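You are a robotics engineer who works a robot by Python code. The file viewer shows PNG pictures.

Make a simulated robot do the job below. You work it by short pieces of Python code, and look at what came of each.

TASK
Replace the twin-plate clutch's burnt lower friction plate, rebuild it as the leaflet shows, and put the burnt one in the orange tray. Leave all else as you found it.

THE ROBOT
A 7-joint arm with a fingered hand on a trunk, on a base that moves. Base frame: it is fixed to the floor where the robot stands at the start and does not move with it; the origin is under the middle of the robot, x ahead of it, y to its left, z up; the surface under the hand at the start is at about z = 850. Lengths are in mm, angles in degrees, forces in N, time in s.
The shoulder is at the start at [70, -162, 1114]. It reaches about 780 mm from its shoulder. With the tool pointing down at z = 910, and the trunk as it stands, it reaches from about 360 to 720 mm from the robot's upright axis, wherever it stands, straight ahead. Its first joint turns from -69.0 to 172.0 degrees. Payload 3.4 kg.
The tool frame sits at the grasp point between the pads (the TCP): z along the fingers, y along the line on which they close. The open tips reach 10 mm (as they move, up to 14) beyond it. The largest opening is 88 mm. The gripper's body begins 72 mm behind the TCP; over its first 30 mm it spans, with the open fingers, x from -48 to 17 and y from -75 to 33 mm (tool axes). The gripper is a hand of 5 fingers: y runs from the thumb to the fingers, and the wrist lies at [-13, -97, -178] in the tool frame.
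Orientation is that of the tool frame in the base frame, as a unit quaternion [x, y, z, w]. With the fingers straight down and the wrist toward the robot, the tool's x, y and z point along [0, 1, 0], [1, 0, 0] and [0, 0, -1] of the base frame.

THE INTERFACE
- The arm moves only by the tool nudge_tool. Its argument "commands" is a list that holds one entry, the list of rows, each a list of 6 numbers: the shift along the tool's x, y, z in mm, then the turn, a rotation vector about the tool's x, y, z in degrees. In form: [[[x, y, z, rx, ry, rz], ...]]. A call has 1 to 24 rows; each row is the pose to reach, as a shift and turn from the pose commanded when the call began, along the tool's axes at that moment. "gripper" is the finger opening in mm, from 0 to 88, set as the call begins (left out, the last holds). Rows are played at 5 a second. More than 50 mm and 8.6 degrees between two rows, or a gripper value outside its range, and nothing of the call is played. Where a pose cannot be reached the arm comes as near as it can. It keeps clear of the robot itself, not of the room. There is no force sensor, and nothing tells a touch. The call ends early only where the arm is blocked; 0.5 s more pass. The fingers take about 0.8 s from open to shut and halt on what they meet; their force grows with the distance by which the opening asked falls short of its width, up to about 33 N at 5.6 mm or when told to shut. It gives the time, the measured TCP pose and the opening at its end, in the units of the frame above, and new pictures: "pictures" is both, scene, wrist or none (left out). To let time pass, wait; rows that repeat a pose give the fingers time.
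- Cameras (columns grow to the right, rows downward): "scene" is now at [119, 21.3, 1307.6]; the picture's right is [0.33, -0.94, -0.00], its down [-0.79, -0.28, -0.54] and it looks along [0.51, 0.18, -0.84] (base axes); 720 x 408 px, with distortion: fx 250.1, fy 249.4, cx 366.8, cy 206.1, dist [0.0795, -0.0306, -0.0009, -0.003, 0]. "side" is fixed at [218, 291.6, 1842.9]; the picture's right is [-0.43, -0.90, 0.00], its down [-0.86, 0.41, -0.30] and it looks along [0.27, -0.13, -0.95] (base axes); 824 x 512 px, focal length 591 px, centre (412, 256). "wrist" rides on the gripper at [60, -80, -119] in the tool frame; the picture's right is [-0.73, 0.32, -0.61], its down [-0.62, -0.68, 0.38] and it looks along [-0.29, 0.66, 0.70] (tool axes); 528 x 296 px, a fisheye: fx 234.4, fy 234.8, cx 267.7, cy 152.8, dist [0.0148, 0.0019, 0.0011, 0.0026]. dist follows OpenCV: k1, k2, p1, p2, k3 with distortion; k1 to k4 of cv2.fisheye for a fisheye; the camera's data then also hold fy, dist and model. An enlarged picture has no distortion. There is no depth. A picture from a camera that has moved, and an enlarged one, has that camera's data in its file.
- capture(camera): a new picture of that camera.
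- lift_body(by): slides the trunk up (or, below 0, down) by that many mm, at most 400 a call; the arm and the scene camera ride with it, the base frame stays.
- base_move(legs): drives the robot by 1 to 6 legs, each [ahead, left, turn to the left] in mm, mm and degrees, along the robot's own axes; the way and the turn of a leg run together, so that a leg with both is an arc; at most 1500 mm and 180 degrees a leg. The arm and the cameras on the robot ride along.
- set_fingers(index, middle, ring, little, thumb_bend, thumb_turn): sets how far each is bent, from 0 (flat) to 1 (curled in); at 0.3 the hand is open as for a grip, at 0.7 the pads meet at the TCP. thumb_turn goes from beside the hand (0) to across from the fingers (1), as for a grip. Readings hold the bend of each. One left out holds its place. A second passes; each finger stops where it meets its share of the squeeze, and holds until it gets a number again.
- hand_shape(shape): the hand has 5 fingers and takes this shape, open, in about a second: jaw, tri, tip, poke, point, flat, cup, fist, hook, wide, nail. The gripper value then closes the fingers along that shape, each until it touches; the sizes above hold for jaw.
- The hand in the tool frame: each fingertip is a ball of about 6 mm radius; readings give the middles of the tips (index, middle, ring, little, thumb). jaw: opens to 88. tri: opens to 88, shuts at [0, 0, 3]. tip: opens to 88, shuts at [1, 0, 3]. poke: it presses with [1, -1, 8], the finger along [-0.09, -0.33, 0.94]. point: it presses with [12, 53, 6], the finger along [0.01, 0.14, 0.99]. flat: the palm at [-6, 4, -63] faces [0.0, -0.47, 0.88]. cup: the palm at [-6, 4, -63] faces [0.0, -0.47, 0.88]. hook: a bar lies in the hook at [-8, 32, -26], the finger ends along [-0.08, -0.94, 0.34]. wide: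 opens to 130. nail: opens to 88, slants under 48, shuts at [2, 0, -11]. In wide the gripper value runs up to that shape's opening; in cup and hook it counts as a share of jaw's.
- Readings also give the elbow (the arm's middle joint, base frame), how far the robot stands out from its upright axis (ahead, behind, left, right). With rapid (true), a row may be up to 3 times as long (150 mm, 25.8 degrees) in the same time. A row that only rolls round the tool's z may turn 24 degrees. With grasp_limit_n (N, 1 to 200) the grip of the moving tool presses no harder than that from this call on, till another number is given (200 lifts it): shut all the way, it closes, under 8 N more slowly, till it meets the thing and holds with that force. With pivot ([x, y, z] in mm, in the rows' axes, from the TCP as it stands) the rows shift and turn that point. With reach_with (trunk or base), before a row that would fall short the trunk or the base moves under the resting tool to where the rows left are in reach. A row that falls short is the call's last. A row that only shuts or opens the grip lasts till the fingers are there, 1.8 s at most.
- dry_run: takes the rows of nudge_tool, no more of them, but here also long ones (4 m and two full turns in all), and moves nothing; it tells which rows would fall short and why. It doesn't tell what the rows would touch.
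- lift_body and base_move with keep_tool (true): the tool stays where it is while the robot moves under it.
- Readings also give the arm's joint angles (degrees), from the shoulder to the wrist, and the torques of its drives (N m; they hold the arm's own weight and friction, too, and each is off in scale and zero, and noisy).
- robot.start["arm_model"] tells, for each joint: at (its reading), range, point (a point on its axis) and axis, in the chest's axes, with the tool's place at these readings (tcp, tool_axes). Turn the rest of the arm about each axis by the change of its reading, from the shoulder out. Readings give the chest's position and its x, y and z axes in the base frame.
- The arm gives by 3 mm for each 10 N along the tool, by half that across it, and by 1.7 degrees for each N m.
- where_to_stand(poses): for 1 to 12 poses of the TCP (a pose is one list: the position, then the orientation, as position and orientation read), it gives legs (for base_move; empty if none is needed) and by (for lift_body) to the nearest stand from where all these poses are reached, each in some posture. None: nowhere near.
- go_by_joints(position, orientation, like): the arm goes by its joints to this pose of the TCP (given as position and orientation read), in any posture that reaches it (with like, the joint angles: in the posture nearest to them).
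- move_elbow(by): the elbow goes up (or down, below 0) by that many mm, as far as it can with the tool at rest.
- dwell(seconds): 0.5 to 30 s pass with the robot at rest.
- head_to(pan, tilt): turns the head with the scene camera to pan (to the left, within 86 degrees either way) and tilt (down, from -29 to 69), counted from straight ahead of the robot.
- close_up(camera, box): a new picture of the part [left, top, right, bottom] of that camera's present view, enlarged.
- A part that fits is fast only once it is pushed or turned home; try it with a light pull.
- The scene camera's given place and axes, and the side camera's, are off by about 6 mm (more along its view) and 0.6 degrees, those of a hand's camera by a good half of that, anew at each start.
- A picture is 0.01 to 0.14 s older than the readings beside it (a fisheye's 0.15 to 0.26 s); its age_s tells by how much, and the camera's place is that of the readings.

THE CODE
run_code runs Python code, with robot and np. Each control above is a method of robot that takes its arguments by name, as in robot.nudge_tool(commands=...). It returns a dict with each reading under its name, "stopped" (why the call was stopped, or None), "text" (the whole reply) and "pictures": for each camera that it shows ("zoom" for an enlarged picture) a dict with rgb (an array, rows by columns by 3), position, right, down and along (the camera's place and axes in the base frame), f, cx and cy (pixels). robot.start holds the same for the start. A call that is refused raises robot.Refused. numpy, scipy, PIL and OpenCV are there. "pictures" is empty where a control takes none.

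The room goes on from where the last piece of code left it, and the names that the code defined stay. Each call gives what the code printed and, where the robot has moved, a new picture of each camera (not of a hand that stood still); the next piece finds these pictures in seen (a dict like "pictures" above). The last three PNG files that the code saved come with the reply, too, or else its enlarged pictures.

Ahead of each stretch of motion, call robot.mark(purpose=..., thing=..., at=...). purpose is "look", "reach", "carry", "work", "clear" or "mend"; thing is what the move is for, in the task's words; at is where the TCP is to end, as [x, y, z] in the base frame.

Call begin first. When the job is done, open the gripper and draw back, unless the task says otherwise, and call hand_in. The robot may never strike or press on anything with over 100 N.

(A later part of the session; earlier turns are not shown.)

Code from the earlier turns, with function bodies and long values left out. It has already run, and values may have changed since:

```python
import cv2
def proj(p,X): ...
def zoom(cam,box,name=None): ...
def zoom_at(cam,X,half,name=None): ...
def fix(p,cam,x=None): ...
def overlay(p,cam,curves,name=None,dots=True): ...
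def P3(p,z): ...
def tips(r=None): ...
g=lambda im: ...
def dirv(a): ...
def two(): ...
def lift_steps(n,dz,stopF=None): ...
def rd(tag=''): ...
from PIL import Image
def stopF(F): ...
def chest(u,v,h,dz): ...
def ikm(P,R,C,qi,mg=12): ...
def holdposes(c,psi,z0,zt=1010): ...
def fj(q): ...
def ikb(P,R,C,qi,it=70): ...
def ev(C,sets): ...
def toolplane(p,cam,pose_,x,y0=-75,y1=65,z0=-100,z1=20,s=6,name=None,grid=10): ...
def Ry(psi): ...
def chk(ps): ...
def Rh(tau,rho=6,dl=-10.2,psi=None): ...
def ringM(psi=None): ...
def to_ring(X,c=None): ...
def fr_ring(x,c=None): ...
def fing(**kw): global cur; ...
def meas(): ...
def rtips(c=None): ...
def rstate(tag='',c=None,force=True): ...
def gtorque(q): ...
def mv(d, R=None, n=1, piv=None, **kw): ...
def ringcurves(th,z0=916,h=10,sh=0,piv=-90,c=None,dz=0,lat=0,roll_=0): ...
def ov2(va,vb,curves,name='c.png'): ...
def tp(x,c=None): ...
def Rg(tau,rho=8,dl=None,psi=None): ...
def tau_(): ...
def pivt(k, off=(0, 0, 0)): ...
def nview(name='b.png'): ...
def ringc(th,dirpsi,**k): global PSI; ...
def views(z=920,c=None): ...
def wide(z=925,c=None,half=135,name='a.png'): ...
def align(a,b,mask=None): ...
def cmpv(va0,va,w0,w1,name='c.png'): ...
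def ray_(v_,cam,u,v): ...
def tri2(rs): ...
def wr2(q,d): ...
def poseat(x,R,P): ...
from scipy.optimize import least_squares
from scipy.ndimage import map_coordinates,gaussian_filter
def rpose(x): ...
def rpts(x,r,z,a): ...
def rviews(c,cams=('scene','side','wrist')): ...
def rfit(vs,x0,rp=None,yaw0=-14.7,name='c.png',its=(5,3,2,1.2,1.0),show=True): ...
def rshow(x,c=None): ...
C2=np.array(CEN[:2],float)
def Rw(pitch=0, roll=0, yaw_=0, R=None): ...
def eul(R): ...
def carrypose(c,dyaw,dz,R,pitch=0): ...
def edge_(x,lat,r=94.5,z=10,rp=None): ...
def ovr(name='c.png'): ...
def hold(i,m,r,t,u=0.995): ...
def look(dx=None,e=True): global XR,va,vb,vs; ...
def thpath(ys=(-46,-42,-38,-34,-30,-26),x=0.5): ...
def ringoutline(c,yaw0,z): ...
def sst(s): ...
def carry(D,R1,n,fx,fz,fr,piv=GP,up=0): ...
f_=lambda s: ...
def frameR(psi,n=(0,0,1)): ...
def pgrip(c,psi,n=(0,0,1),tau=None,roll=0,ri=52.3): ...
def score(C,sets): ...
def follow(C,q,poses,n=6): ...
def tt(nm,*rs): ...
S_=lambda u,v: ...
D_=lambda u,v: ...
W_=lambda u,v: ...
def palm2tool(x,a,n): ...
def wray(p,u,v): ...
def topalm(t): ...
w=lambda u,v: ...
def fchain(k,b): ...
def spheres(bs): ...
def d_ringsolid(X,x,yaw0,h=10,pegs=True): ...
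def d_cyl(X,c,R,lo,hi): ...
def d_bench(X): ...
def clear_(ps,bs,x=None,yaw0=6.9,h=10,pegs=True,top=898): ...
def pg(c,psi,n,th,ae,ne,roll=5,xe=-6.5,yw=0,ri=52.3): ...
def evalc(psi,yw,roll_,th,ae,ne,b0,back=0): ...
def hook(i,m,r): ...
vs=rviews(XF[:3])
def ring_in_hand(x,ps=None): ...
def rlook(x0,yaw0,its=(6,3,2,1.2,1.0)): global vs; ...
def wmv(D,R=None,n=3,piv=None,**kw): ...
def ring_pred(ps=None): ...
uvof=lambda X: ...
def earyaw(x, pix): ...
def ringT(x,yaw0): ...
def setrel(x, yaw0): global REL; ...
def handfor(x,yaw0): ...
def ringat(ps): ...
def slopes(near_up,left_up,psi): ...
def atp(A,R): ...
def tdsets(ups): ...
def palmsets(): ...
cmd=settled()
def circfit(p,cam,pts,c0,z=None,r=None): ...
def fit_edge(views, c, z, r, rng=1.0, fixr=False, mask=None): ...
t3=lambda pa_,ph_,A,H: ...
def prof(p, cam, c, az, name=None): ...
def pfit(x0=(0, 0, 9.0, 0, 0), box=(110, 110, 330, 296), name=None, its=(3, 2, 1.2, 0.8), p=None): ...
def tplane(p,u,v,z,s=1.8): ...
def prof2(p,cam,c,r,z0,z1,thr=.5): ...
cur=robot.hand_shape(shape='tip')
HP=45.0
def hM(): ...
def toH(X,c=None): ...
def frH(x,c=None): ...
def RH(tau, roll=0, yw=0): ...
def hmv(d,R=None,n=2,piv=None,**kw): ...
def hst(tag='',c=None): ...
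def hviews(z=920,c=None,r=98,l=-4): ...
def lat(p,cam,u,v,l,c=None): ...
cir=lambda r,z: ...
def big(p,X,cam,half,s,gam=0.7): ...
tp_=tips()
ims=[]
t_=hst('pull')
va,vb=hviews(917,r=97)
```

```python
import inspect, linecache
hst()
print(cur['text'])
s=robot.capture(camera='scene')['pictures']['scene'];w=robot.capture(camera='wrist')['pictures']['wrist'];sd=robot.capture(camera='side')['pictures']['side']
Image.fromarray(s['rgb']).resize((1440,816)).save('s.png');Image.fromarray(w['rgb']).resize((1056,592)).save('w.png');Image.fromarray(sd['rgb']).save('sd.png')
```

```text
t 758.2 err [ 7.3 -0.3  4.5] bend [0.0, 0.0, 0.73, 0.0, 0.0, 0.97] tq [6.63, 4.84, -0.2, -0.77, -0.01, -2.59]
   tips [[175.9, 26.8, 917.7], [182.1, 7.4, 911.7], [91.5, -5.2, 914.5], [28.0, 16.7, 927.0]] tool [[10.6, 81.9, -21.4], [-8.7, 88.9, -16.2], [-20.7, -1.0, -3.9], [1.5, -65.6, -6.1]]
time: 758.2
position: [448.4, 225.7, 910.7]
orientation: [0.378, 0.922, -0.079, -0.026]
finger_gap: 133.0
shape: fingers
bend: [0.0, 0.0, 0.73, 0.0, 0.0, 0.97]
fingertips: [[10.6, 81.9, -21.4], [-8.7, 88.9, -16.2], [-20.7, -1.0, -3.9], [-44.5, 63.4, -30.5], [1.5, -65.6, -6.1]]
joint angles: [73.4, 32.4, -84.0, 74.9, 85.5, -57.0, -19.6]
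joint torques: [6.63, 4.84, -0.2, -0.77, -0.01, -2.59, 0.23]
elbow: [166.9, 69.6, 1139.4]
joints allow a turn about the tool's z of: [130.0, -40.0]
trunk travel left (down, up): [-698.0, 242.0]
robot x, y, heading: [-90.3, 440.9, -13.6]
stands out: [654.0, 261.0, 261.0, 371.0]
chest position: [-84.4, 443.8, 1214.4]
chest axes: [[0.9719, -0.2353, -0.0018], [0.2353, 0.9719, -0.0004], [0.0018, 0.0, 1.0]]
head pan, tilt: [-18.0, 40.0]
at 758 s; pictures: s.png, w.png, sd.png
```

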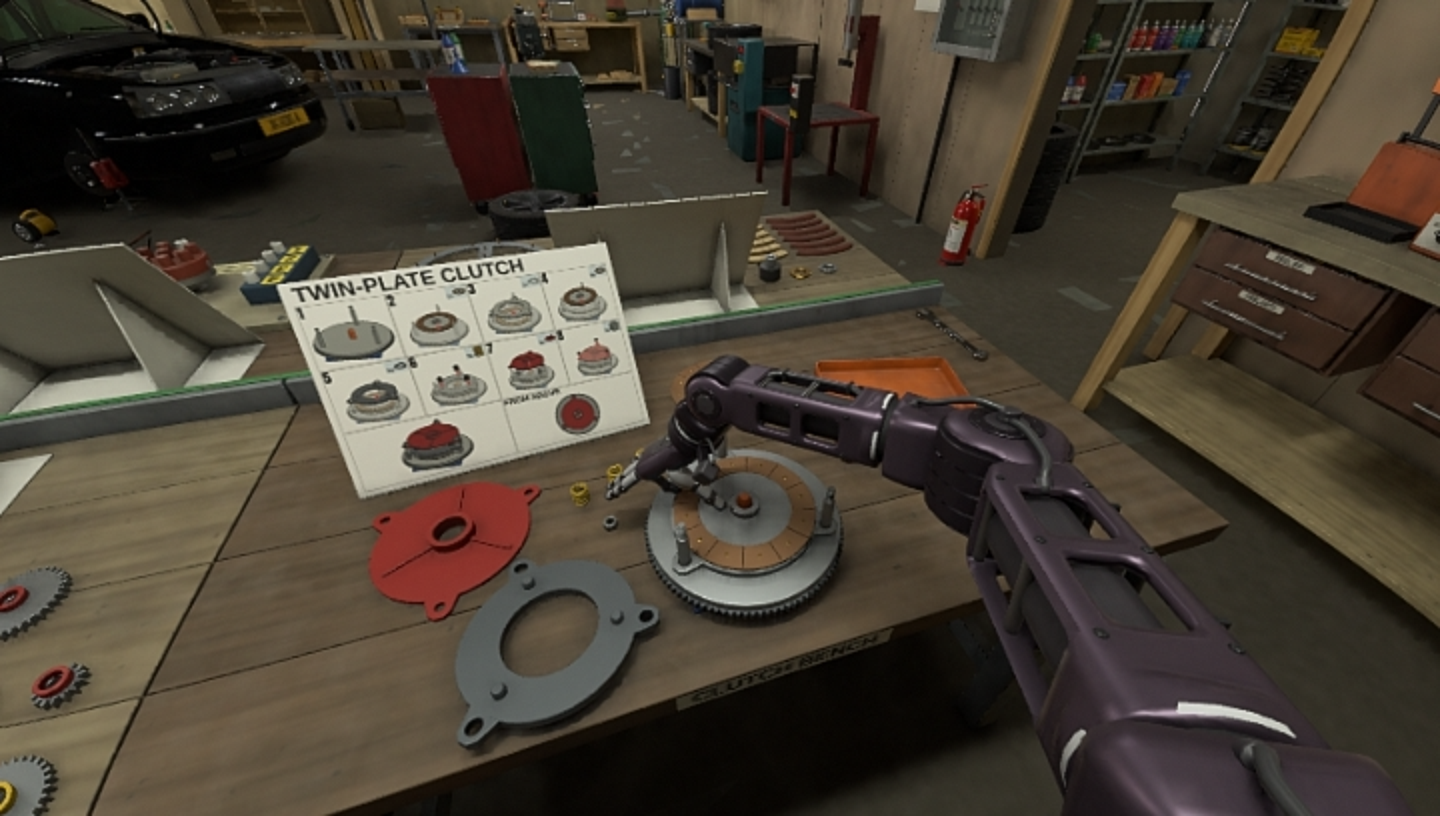

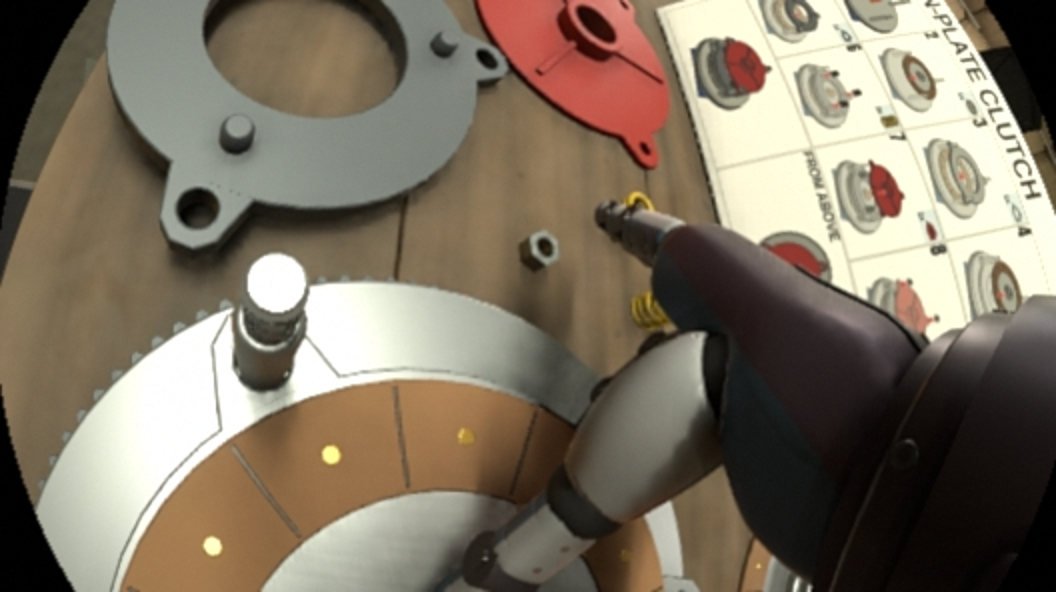

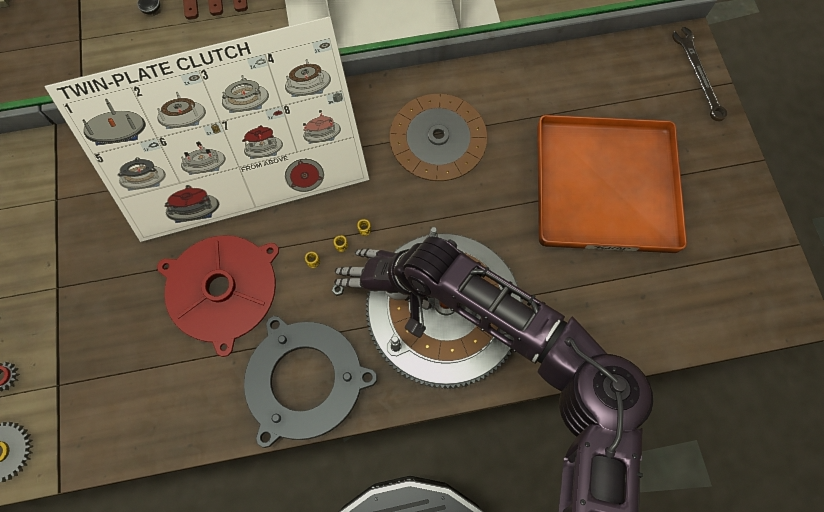

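```python
a,b=hviews()
c=zoom_at('side',frH([85,-4,915]),25);Image.fromarray(g(c['rgb'])).save('c.png')
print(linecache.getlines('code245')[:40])
```

```text
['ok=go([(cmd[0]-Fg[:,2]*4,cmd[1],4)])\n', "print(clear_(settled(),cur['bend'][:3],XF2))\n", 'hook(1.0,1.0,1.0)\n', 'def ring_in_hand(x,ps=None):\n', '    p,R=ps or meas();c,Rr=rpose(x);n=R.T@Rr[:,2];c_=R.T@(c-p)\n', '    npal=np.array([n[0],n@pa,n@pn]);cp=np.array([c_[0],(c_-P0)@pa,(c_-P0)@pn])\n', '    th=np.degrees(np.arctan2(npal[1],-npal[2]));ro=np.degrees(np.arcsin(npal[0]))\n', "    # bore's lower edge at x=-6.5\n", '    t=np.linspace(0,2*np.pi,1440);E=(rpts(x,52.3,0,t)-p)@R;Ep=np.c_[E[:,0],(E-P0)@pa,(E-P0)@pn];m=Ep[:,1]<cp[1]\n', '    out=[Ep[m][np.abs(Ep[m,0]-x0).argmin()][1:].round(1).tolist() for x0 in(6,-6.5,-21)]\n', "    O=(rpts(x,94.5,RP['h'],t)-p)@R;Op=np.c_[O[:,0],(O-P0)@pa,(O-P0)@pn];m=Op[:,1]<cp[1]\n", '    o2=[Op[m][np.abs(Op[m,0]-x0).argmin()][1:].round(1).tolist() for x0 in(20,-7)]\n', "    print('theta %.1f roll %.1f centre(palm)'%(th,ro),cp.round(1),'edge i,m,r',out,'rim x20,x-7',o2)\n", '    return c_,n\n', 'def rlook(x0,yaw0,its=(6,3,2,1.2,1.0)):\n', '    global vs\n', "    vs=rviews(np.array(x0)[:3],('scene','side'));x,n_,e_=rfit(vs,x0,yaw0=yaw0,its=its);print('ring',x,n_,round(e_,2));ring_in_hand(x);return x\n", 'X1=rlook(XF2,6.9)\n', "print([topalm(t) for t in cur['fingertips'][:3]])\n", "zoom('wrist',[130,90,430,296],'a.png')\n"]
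at 758 s; pictures: a.png, b.png, c.png
```

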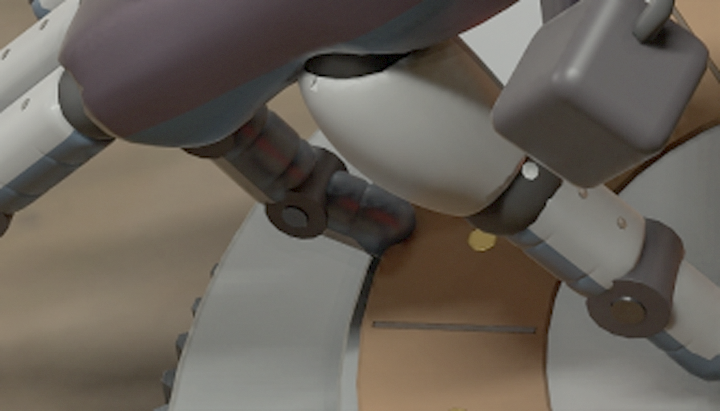

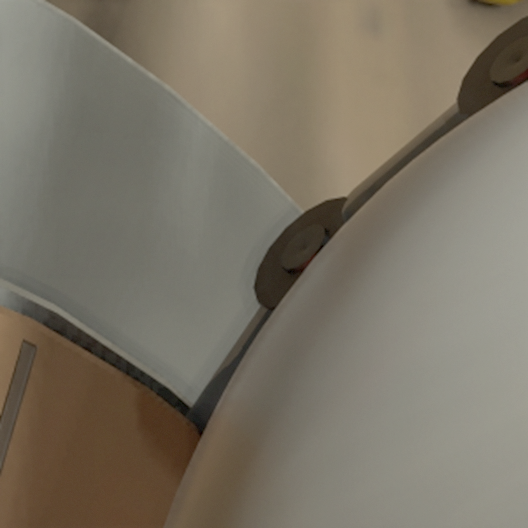

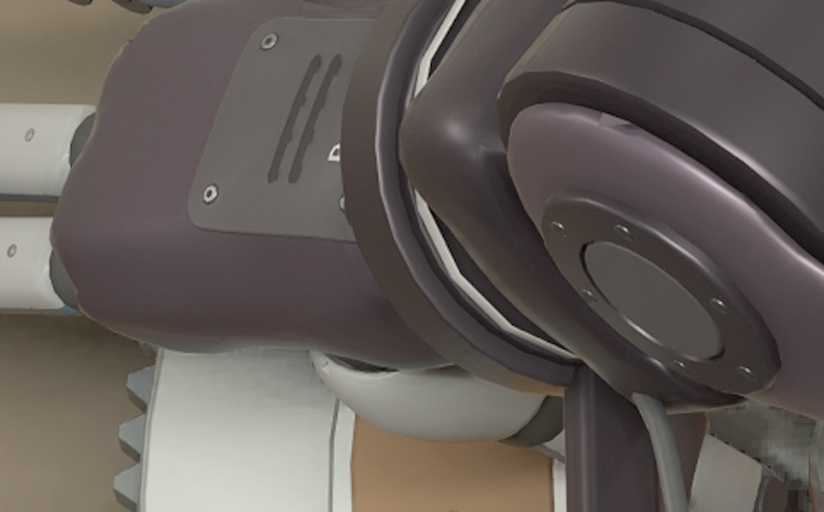

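```python
print(lat(a,'scene',388,222,-5.2),lat(a,'scene',295,213,1.0))
Image.fromarray(big(a,frH([95,-5,914]),'scene',90,900)).save('a.png')
```

```text
[ 93.1  -5.2 916.5] [107.5   1.  922. ]
at 758 s; pictures: a.png
```

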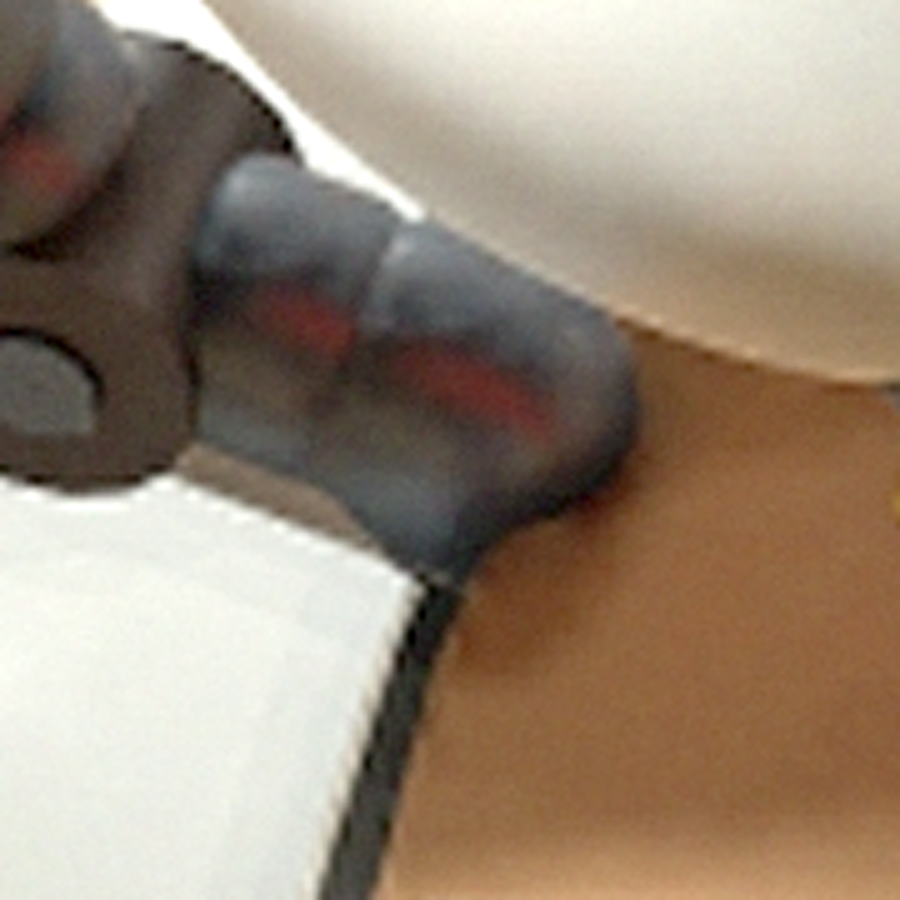

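```python
robot.mark(purpose='work',thing='upper friction plate (lift its rim)',at=[float(x) for x in cmd[0]+[0,0,11]])
TIPR=np.array([-20.7,-1.0,-3.9])
hmv([-1,0,3.5],RH(19),n=4,piv=TIPR);t_=hst('pitch')
a1=zoom_at('scene',frH([97,-4,917]),8)
hmv([0,0,6],n=3);t_=hst('lift')
a2=zoom_at('scene',frH([97,-4,917]),8)
Image.fromarray(np.hstack([big(x,frH([95,-5,916]),'scene',130,700) for x in(a1,a2)])).save('a.png')
b=zoom('wrist',[200,140,330,260]);Image.fromarray(g(b['rgb'])).save('b.png')
```

```text
pitch t 759.5 err [5.7 0.9 1.5] bend [0.0, 0.0, 0.73, 0.0, 0.0, 0.97] tq [12.3, 5.37, 2.86, -0.7, -0.29, -2.12]
   tips [[172.8, 28.2, 904.7], [178.0, 8.9, 897.5], [91.8, -5.9, 913.1], [28.3, 17.6, 937.5]] tool [[10.6, 81.9, -21.4], [-8.7, 88.9, -16.2], [-22.6, 2.2, -3.2], [1.5, -65.6, -6.1]]
lift t 760.5 err [ 7.1  2.  -0.8] bend [0.0, 0.0, 0.73, 0.0, 0.0, 0.97] tq [15.35, 5.48, 4.48, -1.54, -0.47, -1.97]
   tips [[174.2, 29.5, 908.4], [179.4, 10.3, 901.2], [92.6, -5.3, 917.7], [29.7, 18.4, 941.3]] tool [[10.6, 81.9, -21.4], [-8.7, 88.9, -16.2], [-23.1, 1.2, -3.9], [1.5, -65.6, -6.1]]
at 761 s; pictures: scene, wrist, side, a.png, b.png
```

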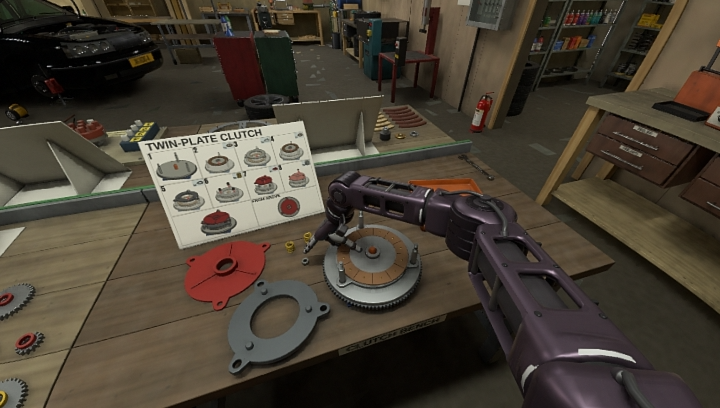

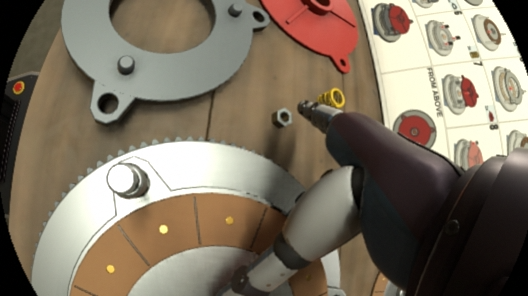

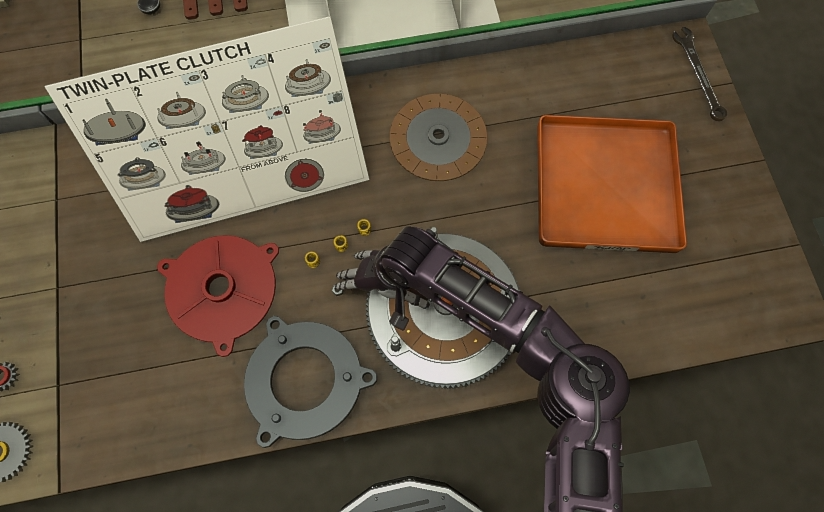

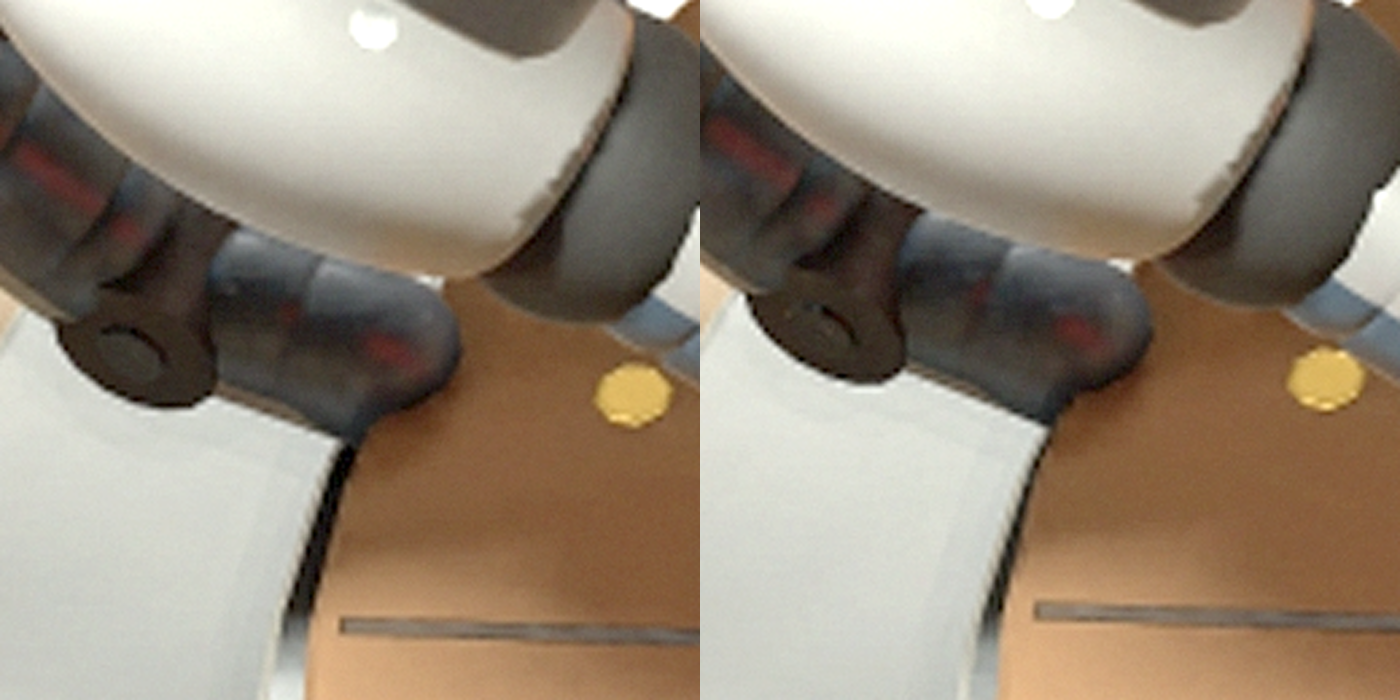

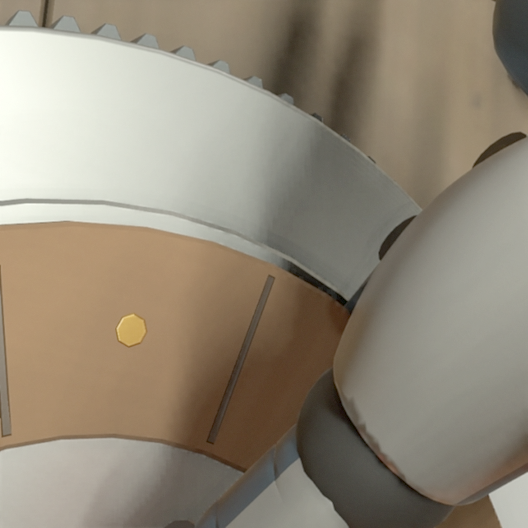

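```python
TIPR=np.array([-23,1.0,-3.9])
hmv([-0.5,0,15],RH(19,7),n=7,piv=TIPR);t_=hst('lift')
a1=zoom_at('scene',frH([97,-4,927]),12)
Image.fromarray(g(a1['rgb'])).save('a.png')
b=zoom('wrist',[200,140,330,260]);Image.fromarray(g(b['rgb'])).save('b.png')
c=zoom_at('scene',P3(C2,920),55);Image.fromarray(g(c['rgb'])).save('c.png')
```

```text
lift t 762.4 err [ 6.4  0.6 -0.8] bend [0.0, 0.0, 0.73, 0.0, 0.0, 0.97] tq [13.99, 4.57, 4.29, -0.48, -0.15, -1.99]
   tips [[172.9, 26.4, 918.8], [178.1, 6.5, 913.8], [92.1, -4.3, 933.5], [28.7, 19.7, 953.6]] tool [[10.6, 81.9, -21.4], [-8.7, 88.9, -16.2], [-20.7, 1.6, -5.3], [1.5, -65.6, -6.1]]
at 762 s; pictures: scene, wrist, side, a.png, b.png, c.png
```

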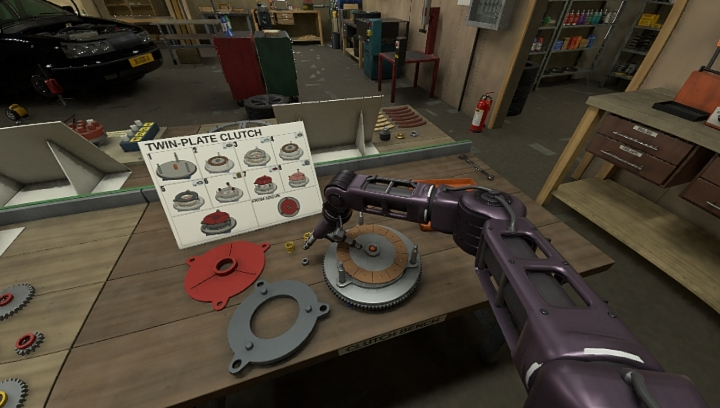

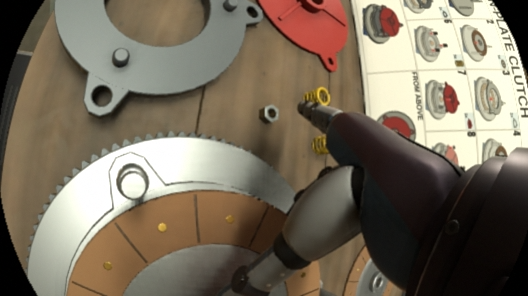

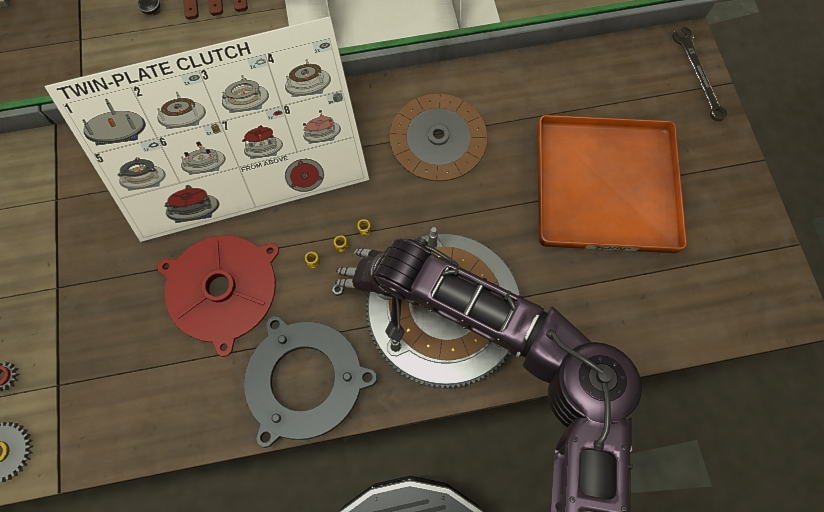

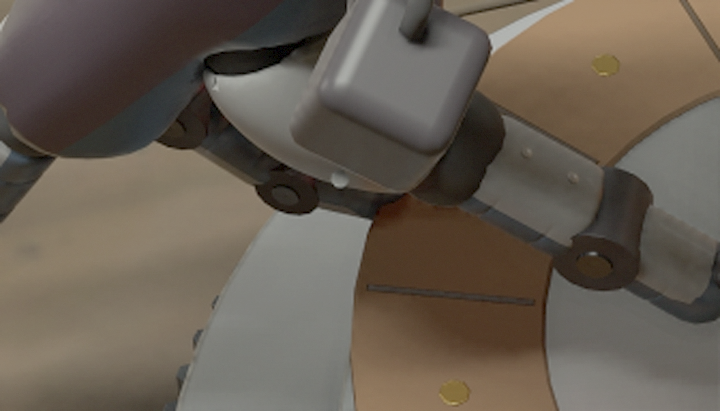

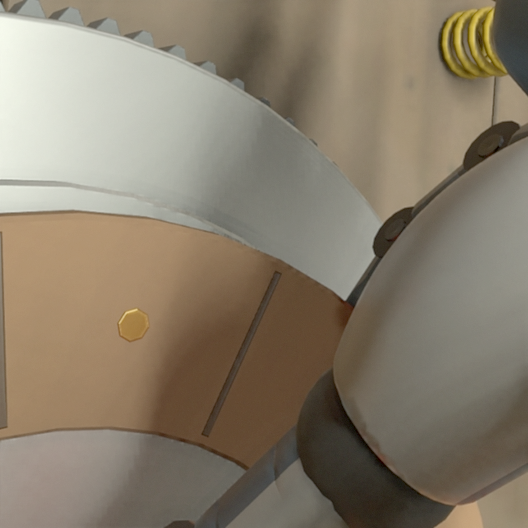

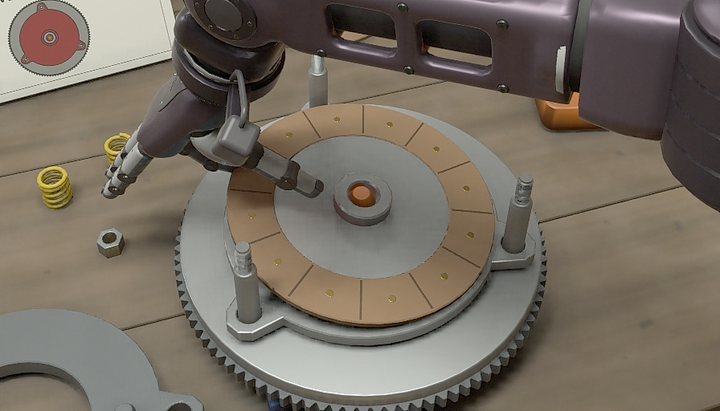

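```python
PH=4.8
def plviews(c,cams=('scene','side','wrist'),x=None):
    out=[]
    for cam in cams:
        p=robot.capture(camera=cam)['pictures'][cam];H,W=p['rgb'].shape[:2]
        uvs=proj(p,rpts(x if x is not None else [*c,0,0],100,5,np.linspace(0,6.28,60)))
        lo=np.maximum(uvs.min(0)-3,0);hi=np.minimum(uvs.max(0)+3,[W,H])
        if cam=='wrist': lo=np.maximum(lo,[90,40]);hi=np.minimum(hi,[400,296])
        out.append((cam,zoom(cam,[int(lo[0]),int(lo[1]),int(hi[0]),int(hi[1])])))
    return out
def plfit(vs,x0,name='c.png',its=(5,3,2,1.2,1.0),mode='hue',thr=None):
    x=np.array(x0,float);a=np.linspace(0,2*np.pi,240,endpoint=False);dat=[]
    for cam,p in vs:
        im=gaussian_filter(p['rgb'].astype(np.float32),(1,1,0))+6
        L=np.log(im[...,0]/im[...,2]) if mode=='hue' else -np.log(im.mean(2));dat.append((cam,fix(p,cam),L))
    for rng in its:
        M=[]
        for cam,q,L in dat:
            c,R=rpose(x);v=R.T@(q['position']-c);near=(np.cos(a)*v[0]+np.sin(a)*v[1])
            if v[2]>0: sets=[(91.3,PH,near<91,-1),(91.3,0,near>=91,-1),(59.8,PH,near>59,1),(59.8,PH,near<=59,1)]
            else: sets=[(91.3,0,near<91,-1),(91.3,PH,near>=91,-1),(59.8,0,near>-1e9,1)]
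            for r,z,m,sg in sets:
                aa=a[m]
                if len(aa)==0: continue
                P=rpts(x,r,z,aa);u=proj(q,P);t=proj(q,rpts(x,r,z,aa+0.01))-u;t/=np.linalg.norm(t,axis=1)[:,None];n=np.c_[-t[:,1],t[:,0]]
                n*=np.sign(((proj(q,rpts(x,r+1,z,aa))-u)*n).sum(1))[:,None]
                sc_=q['f']/((P-q['position'])@q['along']);s=np.linspace(-1,1,41)[None,:]*(rng*sc_)[:,None];pr=0
                for k in (-2,0,2):
                    Q=u[:,None,:]+s[...,None]*n[:,None,:]+k*t[:,None,:]
                    f_=lambda Q:map_coordinates(L,[Q[...,1],Q[...,0]],order=1,mode='nearest')
                    pr=pr+(f_(Q+n[:,None,:])-f_(Q-n[:,None,:]))/3
                pr=sg*pr*np.exp(-0.5*(np.linspace(-1,1,41)/0.9)**2);j=pr.argmax(1);st_=pr.max(1)
                ok=(st_>(thr or 0.1))&(j>0)&(j<40)&(u[:,0]>3)&(u[:,1]>3)&(u[:,0]<L.shape[1]-3)&(u[:,1]<L.shape[0]-3)&(sc_>0)
                M.append((q,r,z,aa[ok],(u+s[np.arange(len(j)),j][:,None]*n)[ok],n[ok],sc_[ok],cam))
        res=lambda x:np.concatenate([((proj(q,rpts(x,r,z,aa))-tg)*n).sum(1)/sc_ for q,r,z,aa,tg,n,sc_,cam in M if len(aa)])
        x=least_squares(res,x,loss='cauchy',f_scale=max(0.35,rng*0.2)).x
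    r_=res(x)
    if name:
        ims=[]
        for cam,p in vs:
            im=overlay(dict(p,rgb=g(p['rgb'])),cam,[rpts(x,91.3,PH,a[::2]),rpts(x,59.8,PH,a[::2]),rpts(x,20.2,12.3,a[::4]),rpts(x,11,12.3,a[::6])])
            ims.append(cv2.resize(im,None,fx=460/im.shape[0],fy=460/im.shape[0],interpolation=cv2.INTER_AREA))
        Image.fromarray(np.hstack(ims)).save(name)
    return x,len(r_),float(np.median(np.abs(r_)))
def plx(cen,al,lat_=0,hp=None):
    hp=HP if hp is None else hp;s=np.tan(np.radians(al))*dirv(hp)[:2]+np.tan(np.radians(lat_))*dirv(hp+90)[:2];return np.r_[cen,np.degrees(np.arctan(s))]
def plrep(x,c=None):
    cc,R=rpose(x);n=R[:,2]@hM();e=np.linspace(0,2*np.pi,720);E=toH(rpts(x,91.3,0,e),c);pm,Rm=meas()
    print(' centre',toH(cc,c).round(1),'tilt %.1f lat %.1f'%(np.degrees(np.arctan2(-n[0],n[2])),np.degrees(np.arctan2(-n[1],n[2]))),'hi',E[E[:,2].argmax()].round(1),'lo',E[E[:,2].argmin()].round(1))
    tp=(pm+np.array(cur['fingertips'])@Rm.T-cc)@R
    print(' tips (r, h over underside)',[[round(float(np.hypot(*t[:2])),1),round(float(t[2]),1)] for t in tp[[0,1,2,4]]],'in tool',((cc-pm)@Rm).round(1),(R[:,2]@Rm).round(3))
def pllook(x0,cams=('scene','side','wrist'),c=None,**kw):
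    global vs
    vs=plviews(np.array(x0)[:3],cams,np.array(x0));x,n_,e_=plfit(vs,x0,**kw);print('plate',x.round(1),n_,round(e_,2));plrep(x,c);return x
XL=pllook(plx(frH([-1,0,920]),5.5))
for k in range(3):
    x_,n_,e_=plfit(vs[k:k+1],XL,name=None);print(vs[k][0],n_,round(e_,2));plrep(x_)
```

```text
plate [394.  150.5 921.1   5.6   4.2] 777 0.17
 centre [  0.4   0.6 921.1] tilt 6.9 lat -1.0 hi [ 90.2 -11.9 932.2] lo [-89.3  13.5 910.1]
 tips (r, h over underside) [[173.0, -22.6], [175.6, -28.4], [92.6, 1.2], [36.9, 29.1]] in tool [-13.5 -81.1  35.7] [-0.1  -0.44 -0.89]
scene 431 0.05
 centre [  0.4   2.3 923.3] tilt 6.8 lat -0.6 hi [ 90.6  -6.3 934.2] lo [-89.9  10.5 912.4]
 tips (r, h over underside) [[172.5, -24.8], [175.4, -30.5], [92.5, -0.9], [36.0, 26.8]] in tool [-12.  -82.   33.5] [-0.1  -0.44 -0.89]
side 224 0.1
 centre [  0.2   0.4 921. ] tilt 6.6 lat -2.0 hi [ 87.1 -25.2 932. ] lo [-86.7  26.5 910. ]
 tips (r, h over underside) [[173.4, -21.2], [176.0, -27.4], [92.9, 1.6], [36.9, 29.7]] in tool [-13.6 -81.4  36. ] [-0.08 -0.43 -0.9 ]
wrist 213 0.05
 centre [ -1.5   0.6 920.4] tilt 6.8 lat -1.0 hi [ 88.2 -12.7 931.2] lo [-91.1  14.4 909.5]
 tips (r, h over underside) [[175.0, -21.6], [177.6, -27.5], [94.6, 1.9], [38.6, 29.8]] in tool [-13.3 -82.7  37.1] [-0.1  -0.44 -0.9 ]
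at 762 s; pictures: none, as the robot has not moved
```

```python
pm,Rm=meas();cc,Rp=rpose(XL)
for k in 'im':
    for b_ in (.3,.45,.55,.65,.7,.73,.76,.79):
        Pc=np.array([palm2tool(*p) for p in fchain(k,b_)]);X=pm+Pc@Rm.T;H_=toH(X);L_=(X-cc)@Rp
        print(k,b_,'tool tip',Pc[3].round(1),'tip',H_[3].round(1),'dip',H_[2].round(1),'pip',H_[1].round(1),'plate r,h',np.hypot(*L_[3,:2]).round(1),L_[3,2].round(1))
```

```text
i 0.3 tool tip [  4.   84.7 -27.4] tip [177.6  20.5 924.2] dip [164.7  22.6 928.4] pip [146.8  26.2 940.2] plate r,h 177.4 -17.8
i 0.45 tool tip [ 4.  63.3  0.5] tip [148.3  17.9 905.1] dip [144.3  21.1 917.8] pip [138.4  25.9 938.1] plate r,h 146.0 -33.4
i 0.55 tool tip [ 4.  40.7  9. ] tip [124.2  17.6 904.5] dip [128.5  20.9 917. ] pip [132.6  25.8 937.8] plate r,h 122.1 -31.1
i 0.65 tool tip [ 4.  17.2  6.9] tip [102.6  18.5 914. ] dip [113.7  21.2 921.6] pip [126.8  25.8 938.4] plate r,h 102.2 -19.0
i 0.7 tool tip [4.  6.7 2.2] tip [ 94.3  19.3 921.9] dip [107.2  21.6 925.7] pip [123.9  25.8 938.9] plate r,h 95.1 -10.2
i 0.73 tool tip [ 4.   1.2 -1.6] tip [ 90.3  19.9 927.3] dip [103.8  21.9 928.6] pip [122.2  25.9 939.4] plate r,h 92.0 -4.4
i 0.76 tool tip [ 4.  -3.6 -6.1] tip [ 87.2  20.5 933. ] dip [100.8  22.3 931.7] pip [120.6  25.9 939.9] plate r,h 89.8 1.7
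i 0.79 tool tip [  4.   -7.6 -11. ] tip [ 85.   21.2 938.9] dip [ 98.1  22.6 935.2] pip [118.9  25.9 940.5] plate r,h 88.5 7.9
m 0.3 tool tip [ -6.5  87.  -23.6] tip [178.6   9.5 921.1] dip [166.1   9.9 926.5] pip [149.   11.1 939.6] plate r,h 177.2 -21.2
m 0.45 tool tip [-6.5 64.1  3.2] tip [148.2   7.2 903.5] dip [145.2   8.5 916.7] pip [140.5  10.7 937.6] plate r,h 144.8 -35.1
m 0.55 tool tip [-6.5 41.1 10.5] tip [124.1   7.  904.2] dip [129.5   8.4 916.6] pip [134.7  10.7 937.4] plate r,h 121.0 -31.6
m 0.65 tool tip [-6.5 17.8  7.2] tip [103.2   8.  914.8] dip [114.9   8.8 921.8] pip [128.9  10.7 938.1] plate r,h 101.5 -18.4
m 0.7 tool tip [-6.5  7.7  1.9] tip [ 95.4   8.9 923.1] dip [108.6   9.2 926.1] pip [126.1  10.7 938.7] plate r,h 94.8 -9.3
m 0.73 tool tip [-6.5  2.5 -2.2] tip [ 91.8   9.5 928.6] dip [105.3   9.5 929.1] pip [124.4  10.7 939.2] plate r,h 92.0 -3.4
m 0.76 tool tip [-6.5 -2.  -6.8] tip [ 89.   10.1 934.4] dip [102.5   9.9 932.4] pip [122.8  10.8 939.7] plate r,h 90.0 2.7
m 0.79 tool tip [ -6.5  -5.7 -11.9] tip [ 87.2  10.8 940.4] dip [100.   10.3 935.9] pip [121.1  10.9 940.4] plate r,h 89.0 8.9
at 762 s; pictures: none, as the robot has not moved
```

```python
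hmv([-0.5,-2,3],RH(15.5,10.5),n=4,piv=[-20.7,1.6,-5.3]);t_=hst('roll')
x_=pllook(XL,('wrist','scene'),name=None)
assert toH(rpose(x_)[0])[2]>921
fing(index=0.76,middle=0.76,thumb_turn=1.0)
t_=hst('in');XL=pllook(x_)
a1=zoom_at('scene',frH([97,4,932]),12);Image.fromarray(g(a1['rgb'])).save('a.png')
b=zoom('wrist',[220,120,340,240]);Image.fromarray(g(b['rgb'])).save('b.png')
```

```text
roll t 763.8 err [6.3 2.5 0.3] bend [0.0, 0.0, 0.73, 0.0, 0.0, 0.97] tq [13.18, 5.46, 4.23, -1.71, -0.42, -2.05]
   tips [[172.9, 26.6, 926.3], [178.5, 6.4, 923.0], [91.6, -5.8, 938.0], [26.7, 20.0, 952.1]] tool [[10.6, 81.9, -21.4], [-8.7, 88.9, -16.2], [-22.3, 1.6, -5.3], [1.5, -65.6, -6.1]]
plate [393.  151.4 924.4   6.4   5. ] 486 0.06
 centre [  0.3   2.  924.4] tilt 8.0 lat -1.0 hi [ 90.1  -9.  937.2] lo [-89.4  13.3 911.7]
 tips (r, h over underside) [[172.9, -21.6], [176.3, -26.0], [92.6, 0.6], [34.8, 24.0]] in tool [-11.  -83.2  30.2] [-0.16 -0.39 -0.91]
765.1 bend [0.59, 0.55, 0.73, 0.0, 0.0, 0.97] tips [[5.8, 12.3, 6.0], [-10.2, 19.2, 7.4], [-21.9, -0.2, -4.7], [1.5, -65.6, -6.1]] None
in t 765.1 err [7.4 3.2 2.3] bend [0.59, 0.55, 0.73, 0.0, 0.0, 0.97] tq [12.03, 5.41, 3.22, -1.59, -0.24, -2.14]
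   tips [[99.6, 20.0, 921.5], [106.1, 3.8, 921.2], [90.7, -4.8, 939.9], [27.7, 20.8, 954.0]] tool [[5.8, 12.3, 6.0], [-10.2, 19.2, 7.4], [-21.9, -0.2, -4.7], [1.5, -65.6, -6.1]]
plate [394.1 150.1 923.2   6.8   4.8] 827 0.18
 centre [  0.2   0.3 923.2] tilt 8.1 lat -1.4 hi [ 89.2 -15.3 936.3] lo [-88.8  15.5 910.1]
 tips (r, h over underside) [[100.2, -15.3], [104.6, -16.8], [92.1, 3.6], [37.2, 27.1]] in tool [-12.7 -83.3  33.9] [-0.15 -0.4  -0.91]
at 765 s; pictures: scene, wrist, side, a.png, b.png
```

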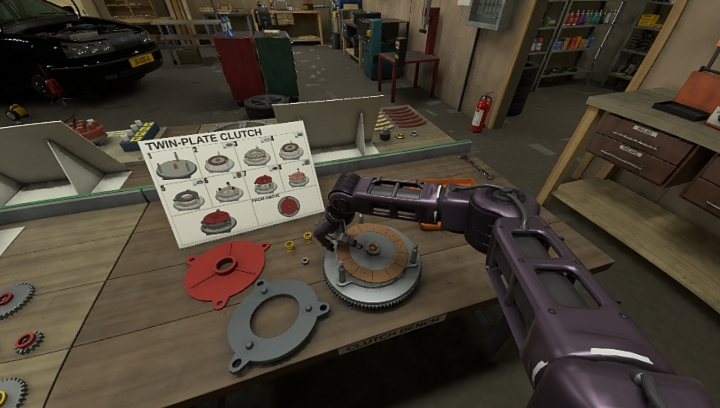

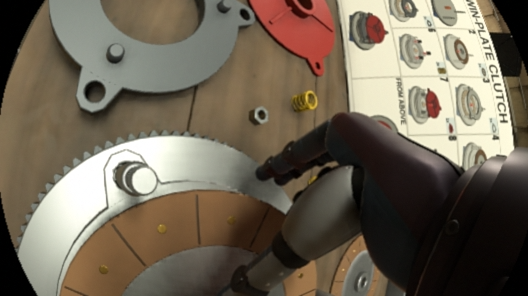

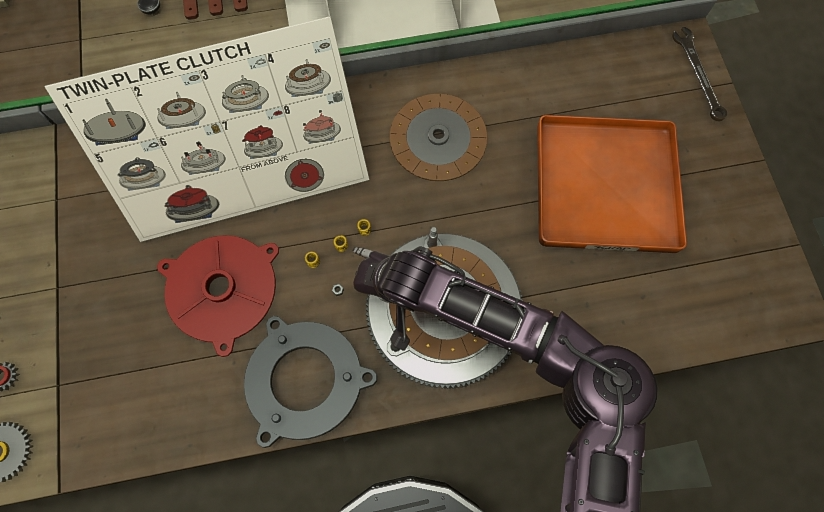

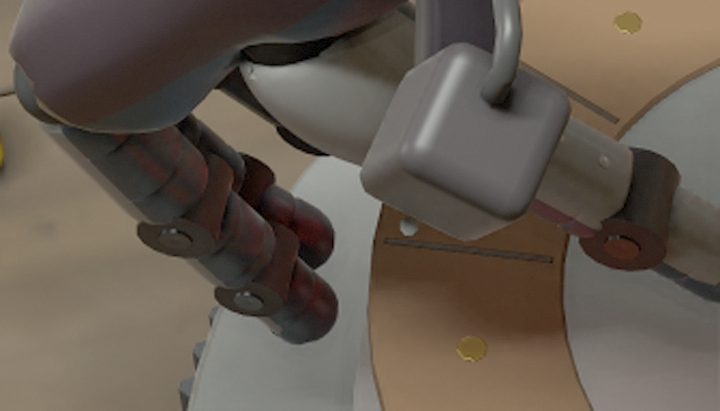

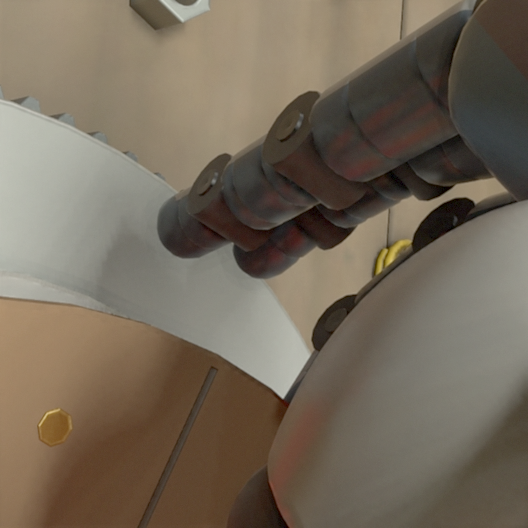

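```python
fing(index=0.77,middle=0.77,thumb_turn=1.0)
t_=hst('in');XL=pllook(XL)
a1=zoom_at('scene',frH([97,4,936]),12);Image.fromarray(g(a1['rgb'])).save('a.png')
b=zoom('wrist',[220,120,340,240]);Image.fromarray(g(b['rgb'])).save('b.png')
```

```text
766.5 bend [0.77, 0.81, 0.76, 0.0, 0.0, 0.97] tips [[4.4, -5.7, -6.0], [-7.7, -10.2, -14.9], [-20.7, -7.9, -8.6], [1.5, -65.6, -6.1]] None
in t 766.5 err [-1.7  0.5 -0.7] bend [0.77, 0.81, 0.76, 0.0, 0.0, 0.97] tq [14.05, 0.21, 6.35, 0.58, -0.11, 0.29]
   tips [[76.4, 18.8, 934.7], [74.5, 8.6, 946.5], [75.1, -5.3, 942.3], [18.8, 18.6, 951.2]] tool [[4.4, -5.7, -6.0], [-7.7, -10.2, -14.9], [-20.7, -7.9, -8.6], [1.5, -65.6, -6.1]]
plate [391.4 141.9 922.5   5.2   7.2] 373 0.28
 centre [ -7.5  -3.6 922.5] tilt 8.8 lat 1.5 hi [ 81.4  11.4 936.6] lo [-96.5 -18.2 908.4]
 tips (r, h over underside) [[87.7, -1.3], [85.7, 10.9], [84.7, 7.0], [38.0, 23.8]] in tool [-15.1 -82.3  32. ] [-0.2  -0.41 -0.89]
at 766 s; pictures: scene, wrist, side, a.png, b.png
```

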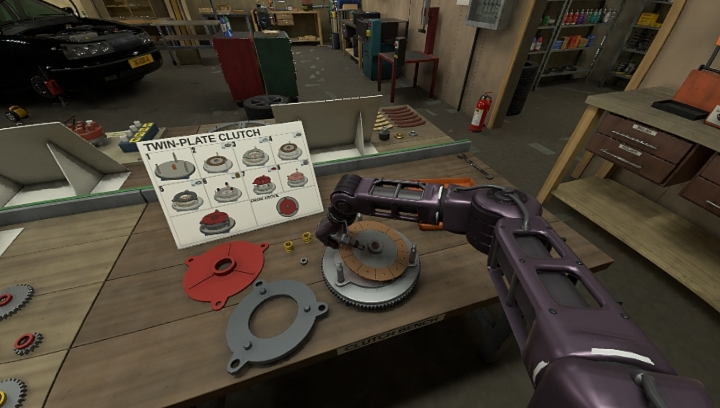

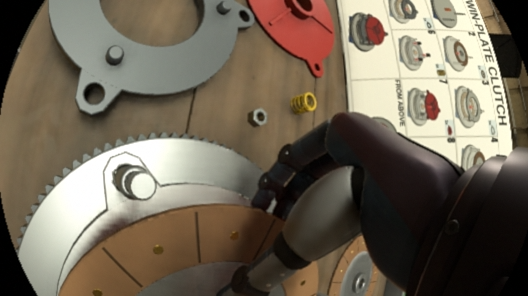

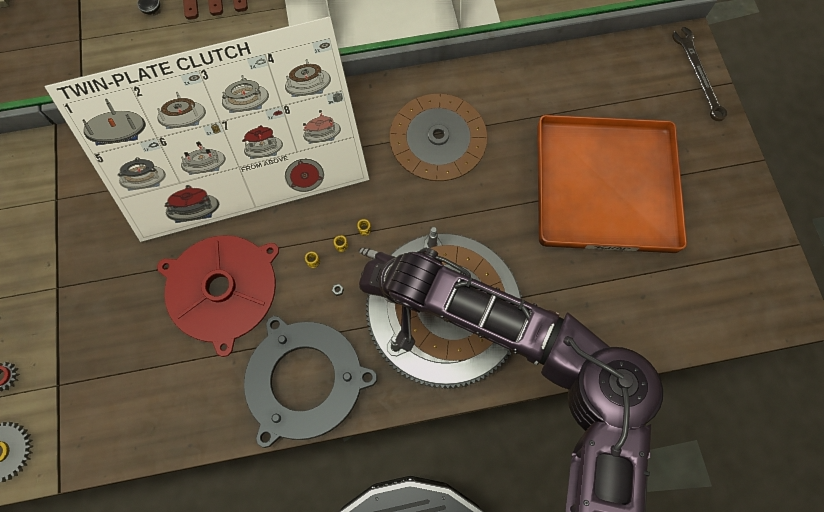

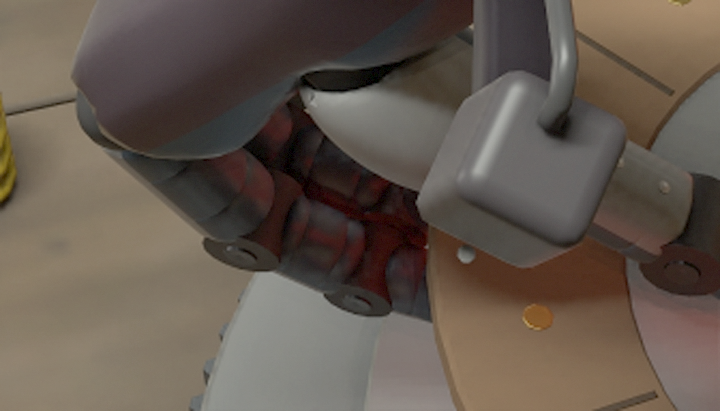

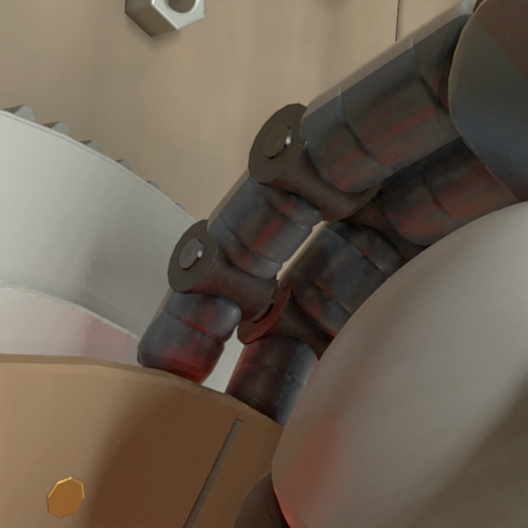

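```python
XL=pllook(plx(frH([-7,0,932]),13),its=(8,5,3,2,1.2,1))
c=zoom_at('scene',P3(C2,930),50);Image.fromarray(g(c['rgb'])).save('a.png')
```

```text
plate [388.6 143.6 932.4  10.1  10.4] 678 0.15
 centre [ -8.3  -0.4 932.4] tilt 14.3 lat 0.2 hi [ 80.2   1.3 955. ] lo [-96.7  -1.6 909.8]
 tips (r, h over underside) [[84.8, -18.8], [84.2, -6.8], [83.4, -11.0], [36.3, 11.5]] in tool [-13.7 -85.8  22.3] [-0.18 -0.49 -0.85]
at 766 s; pictures: a.png
```

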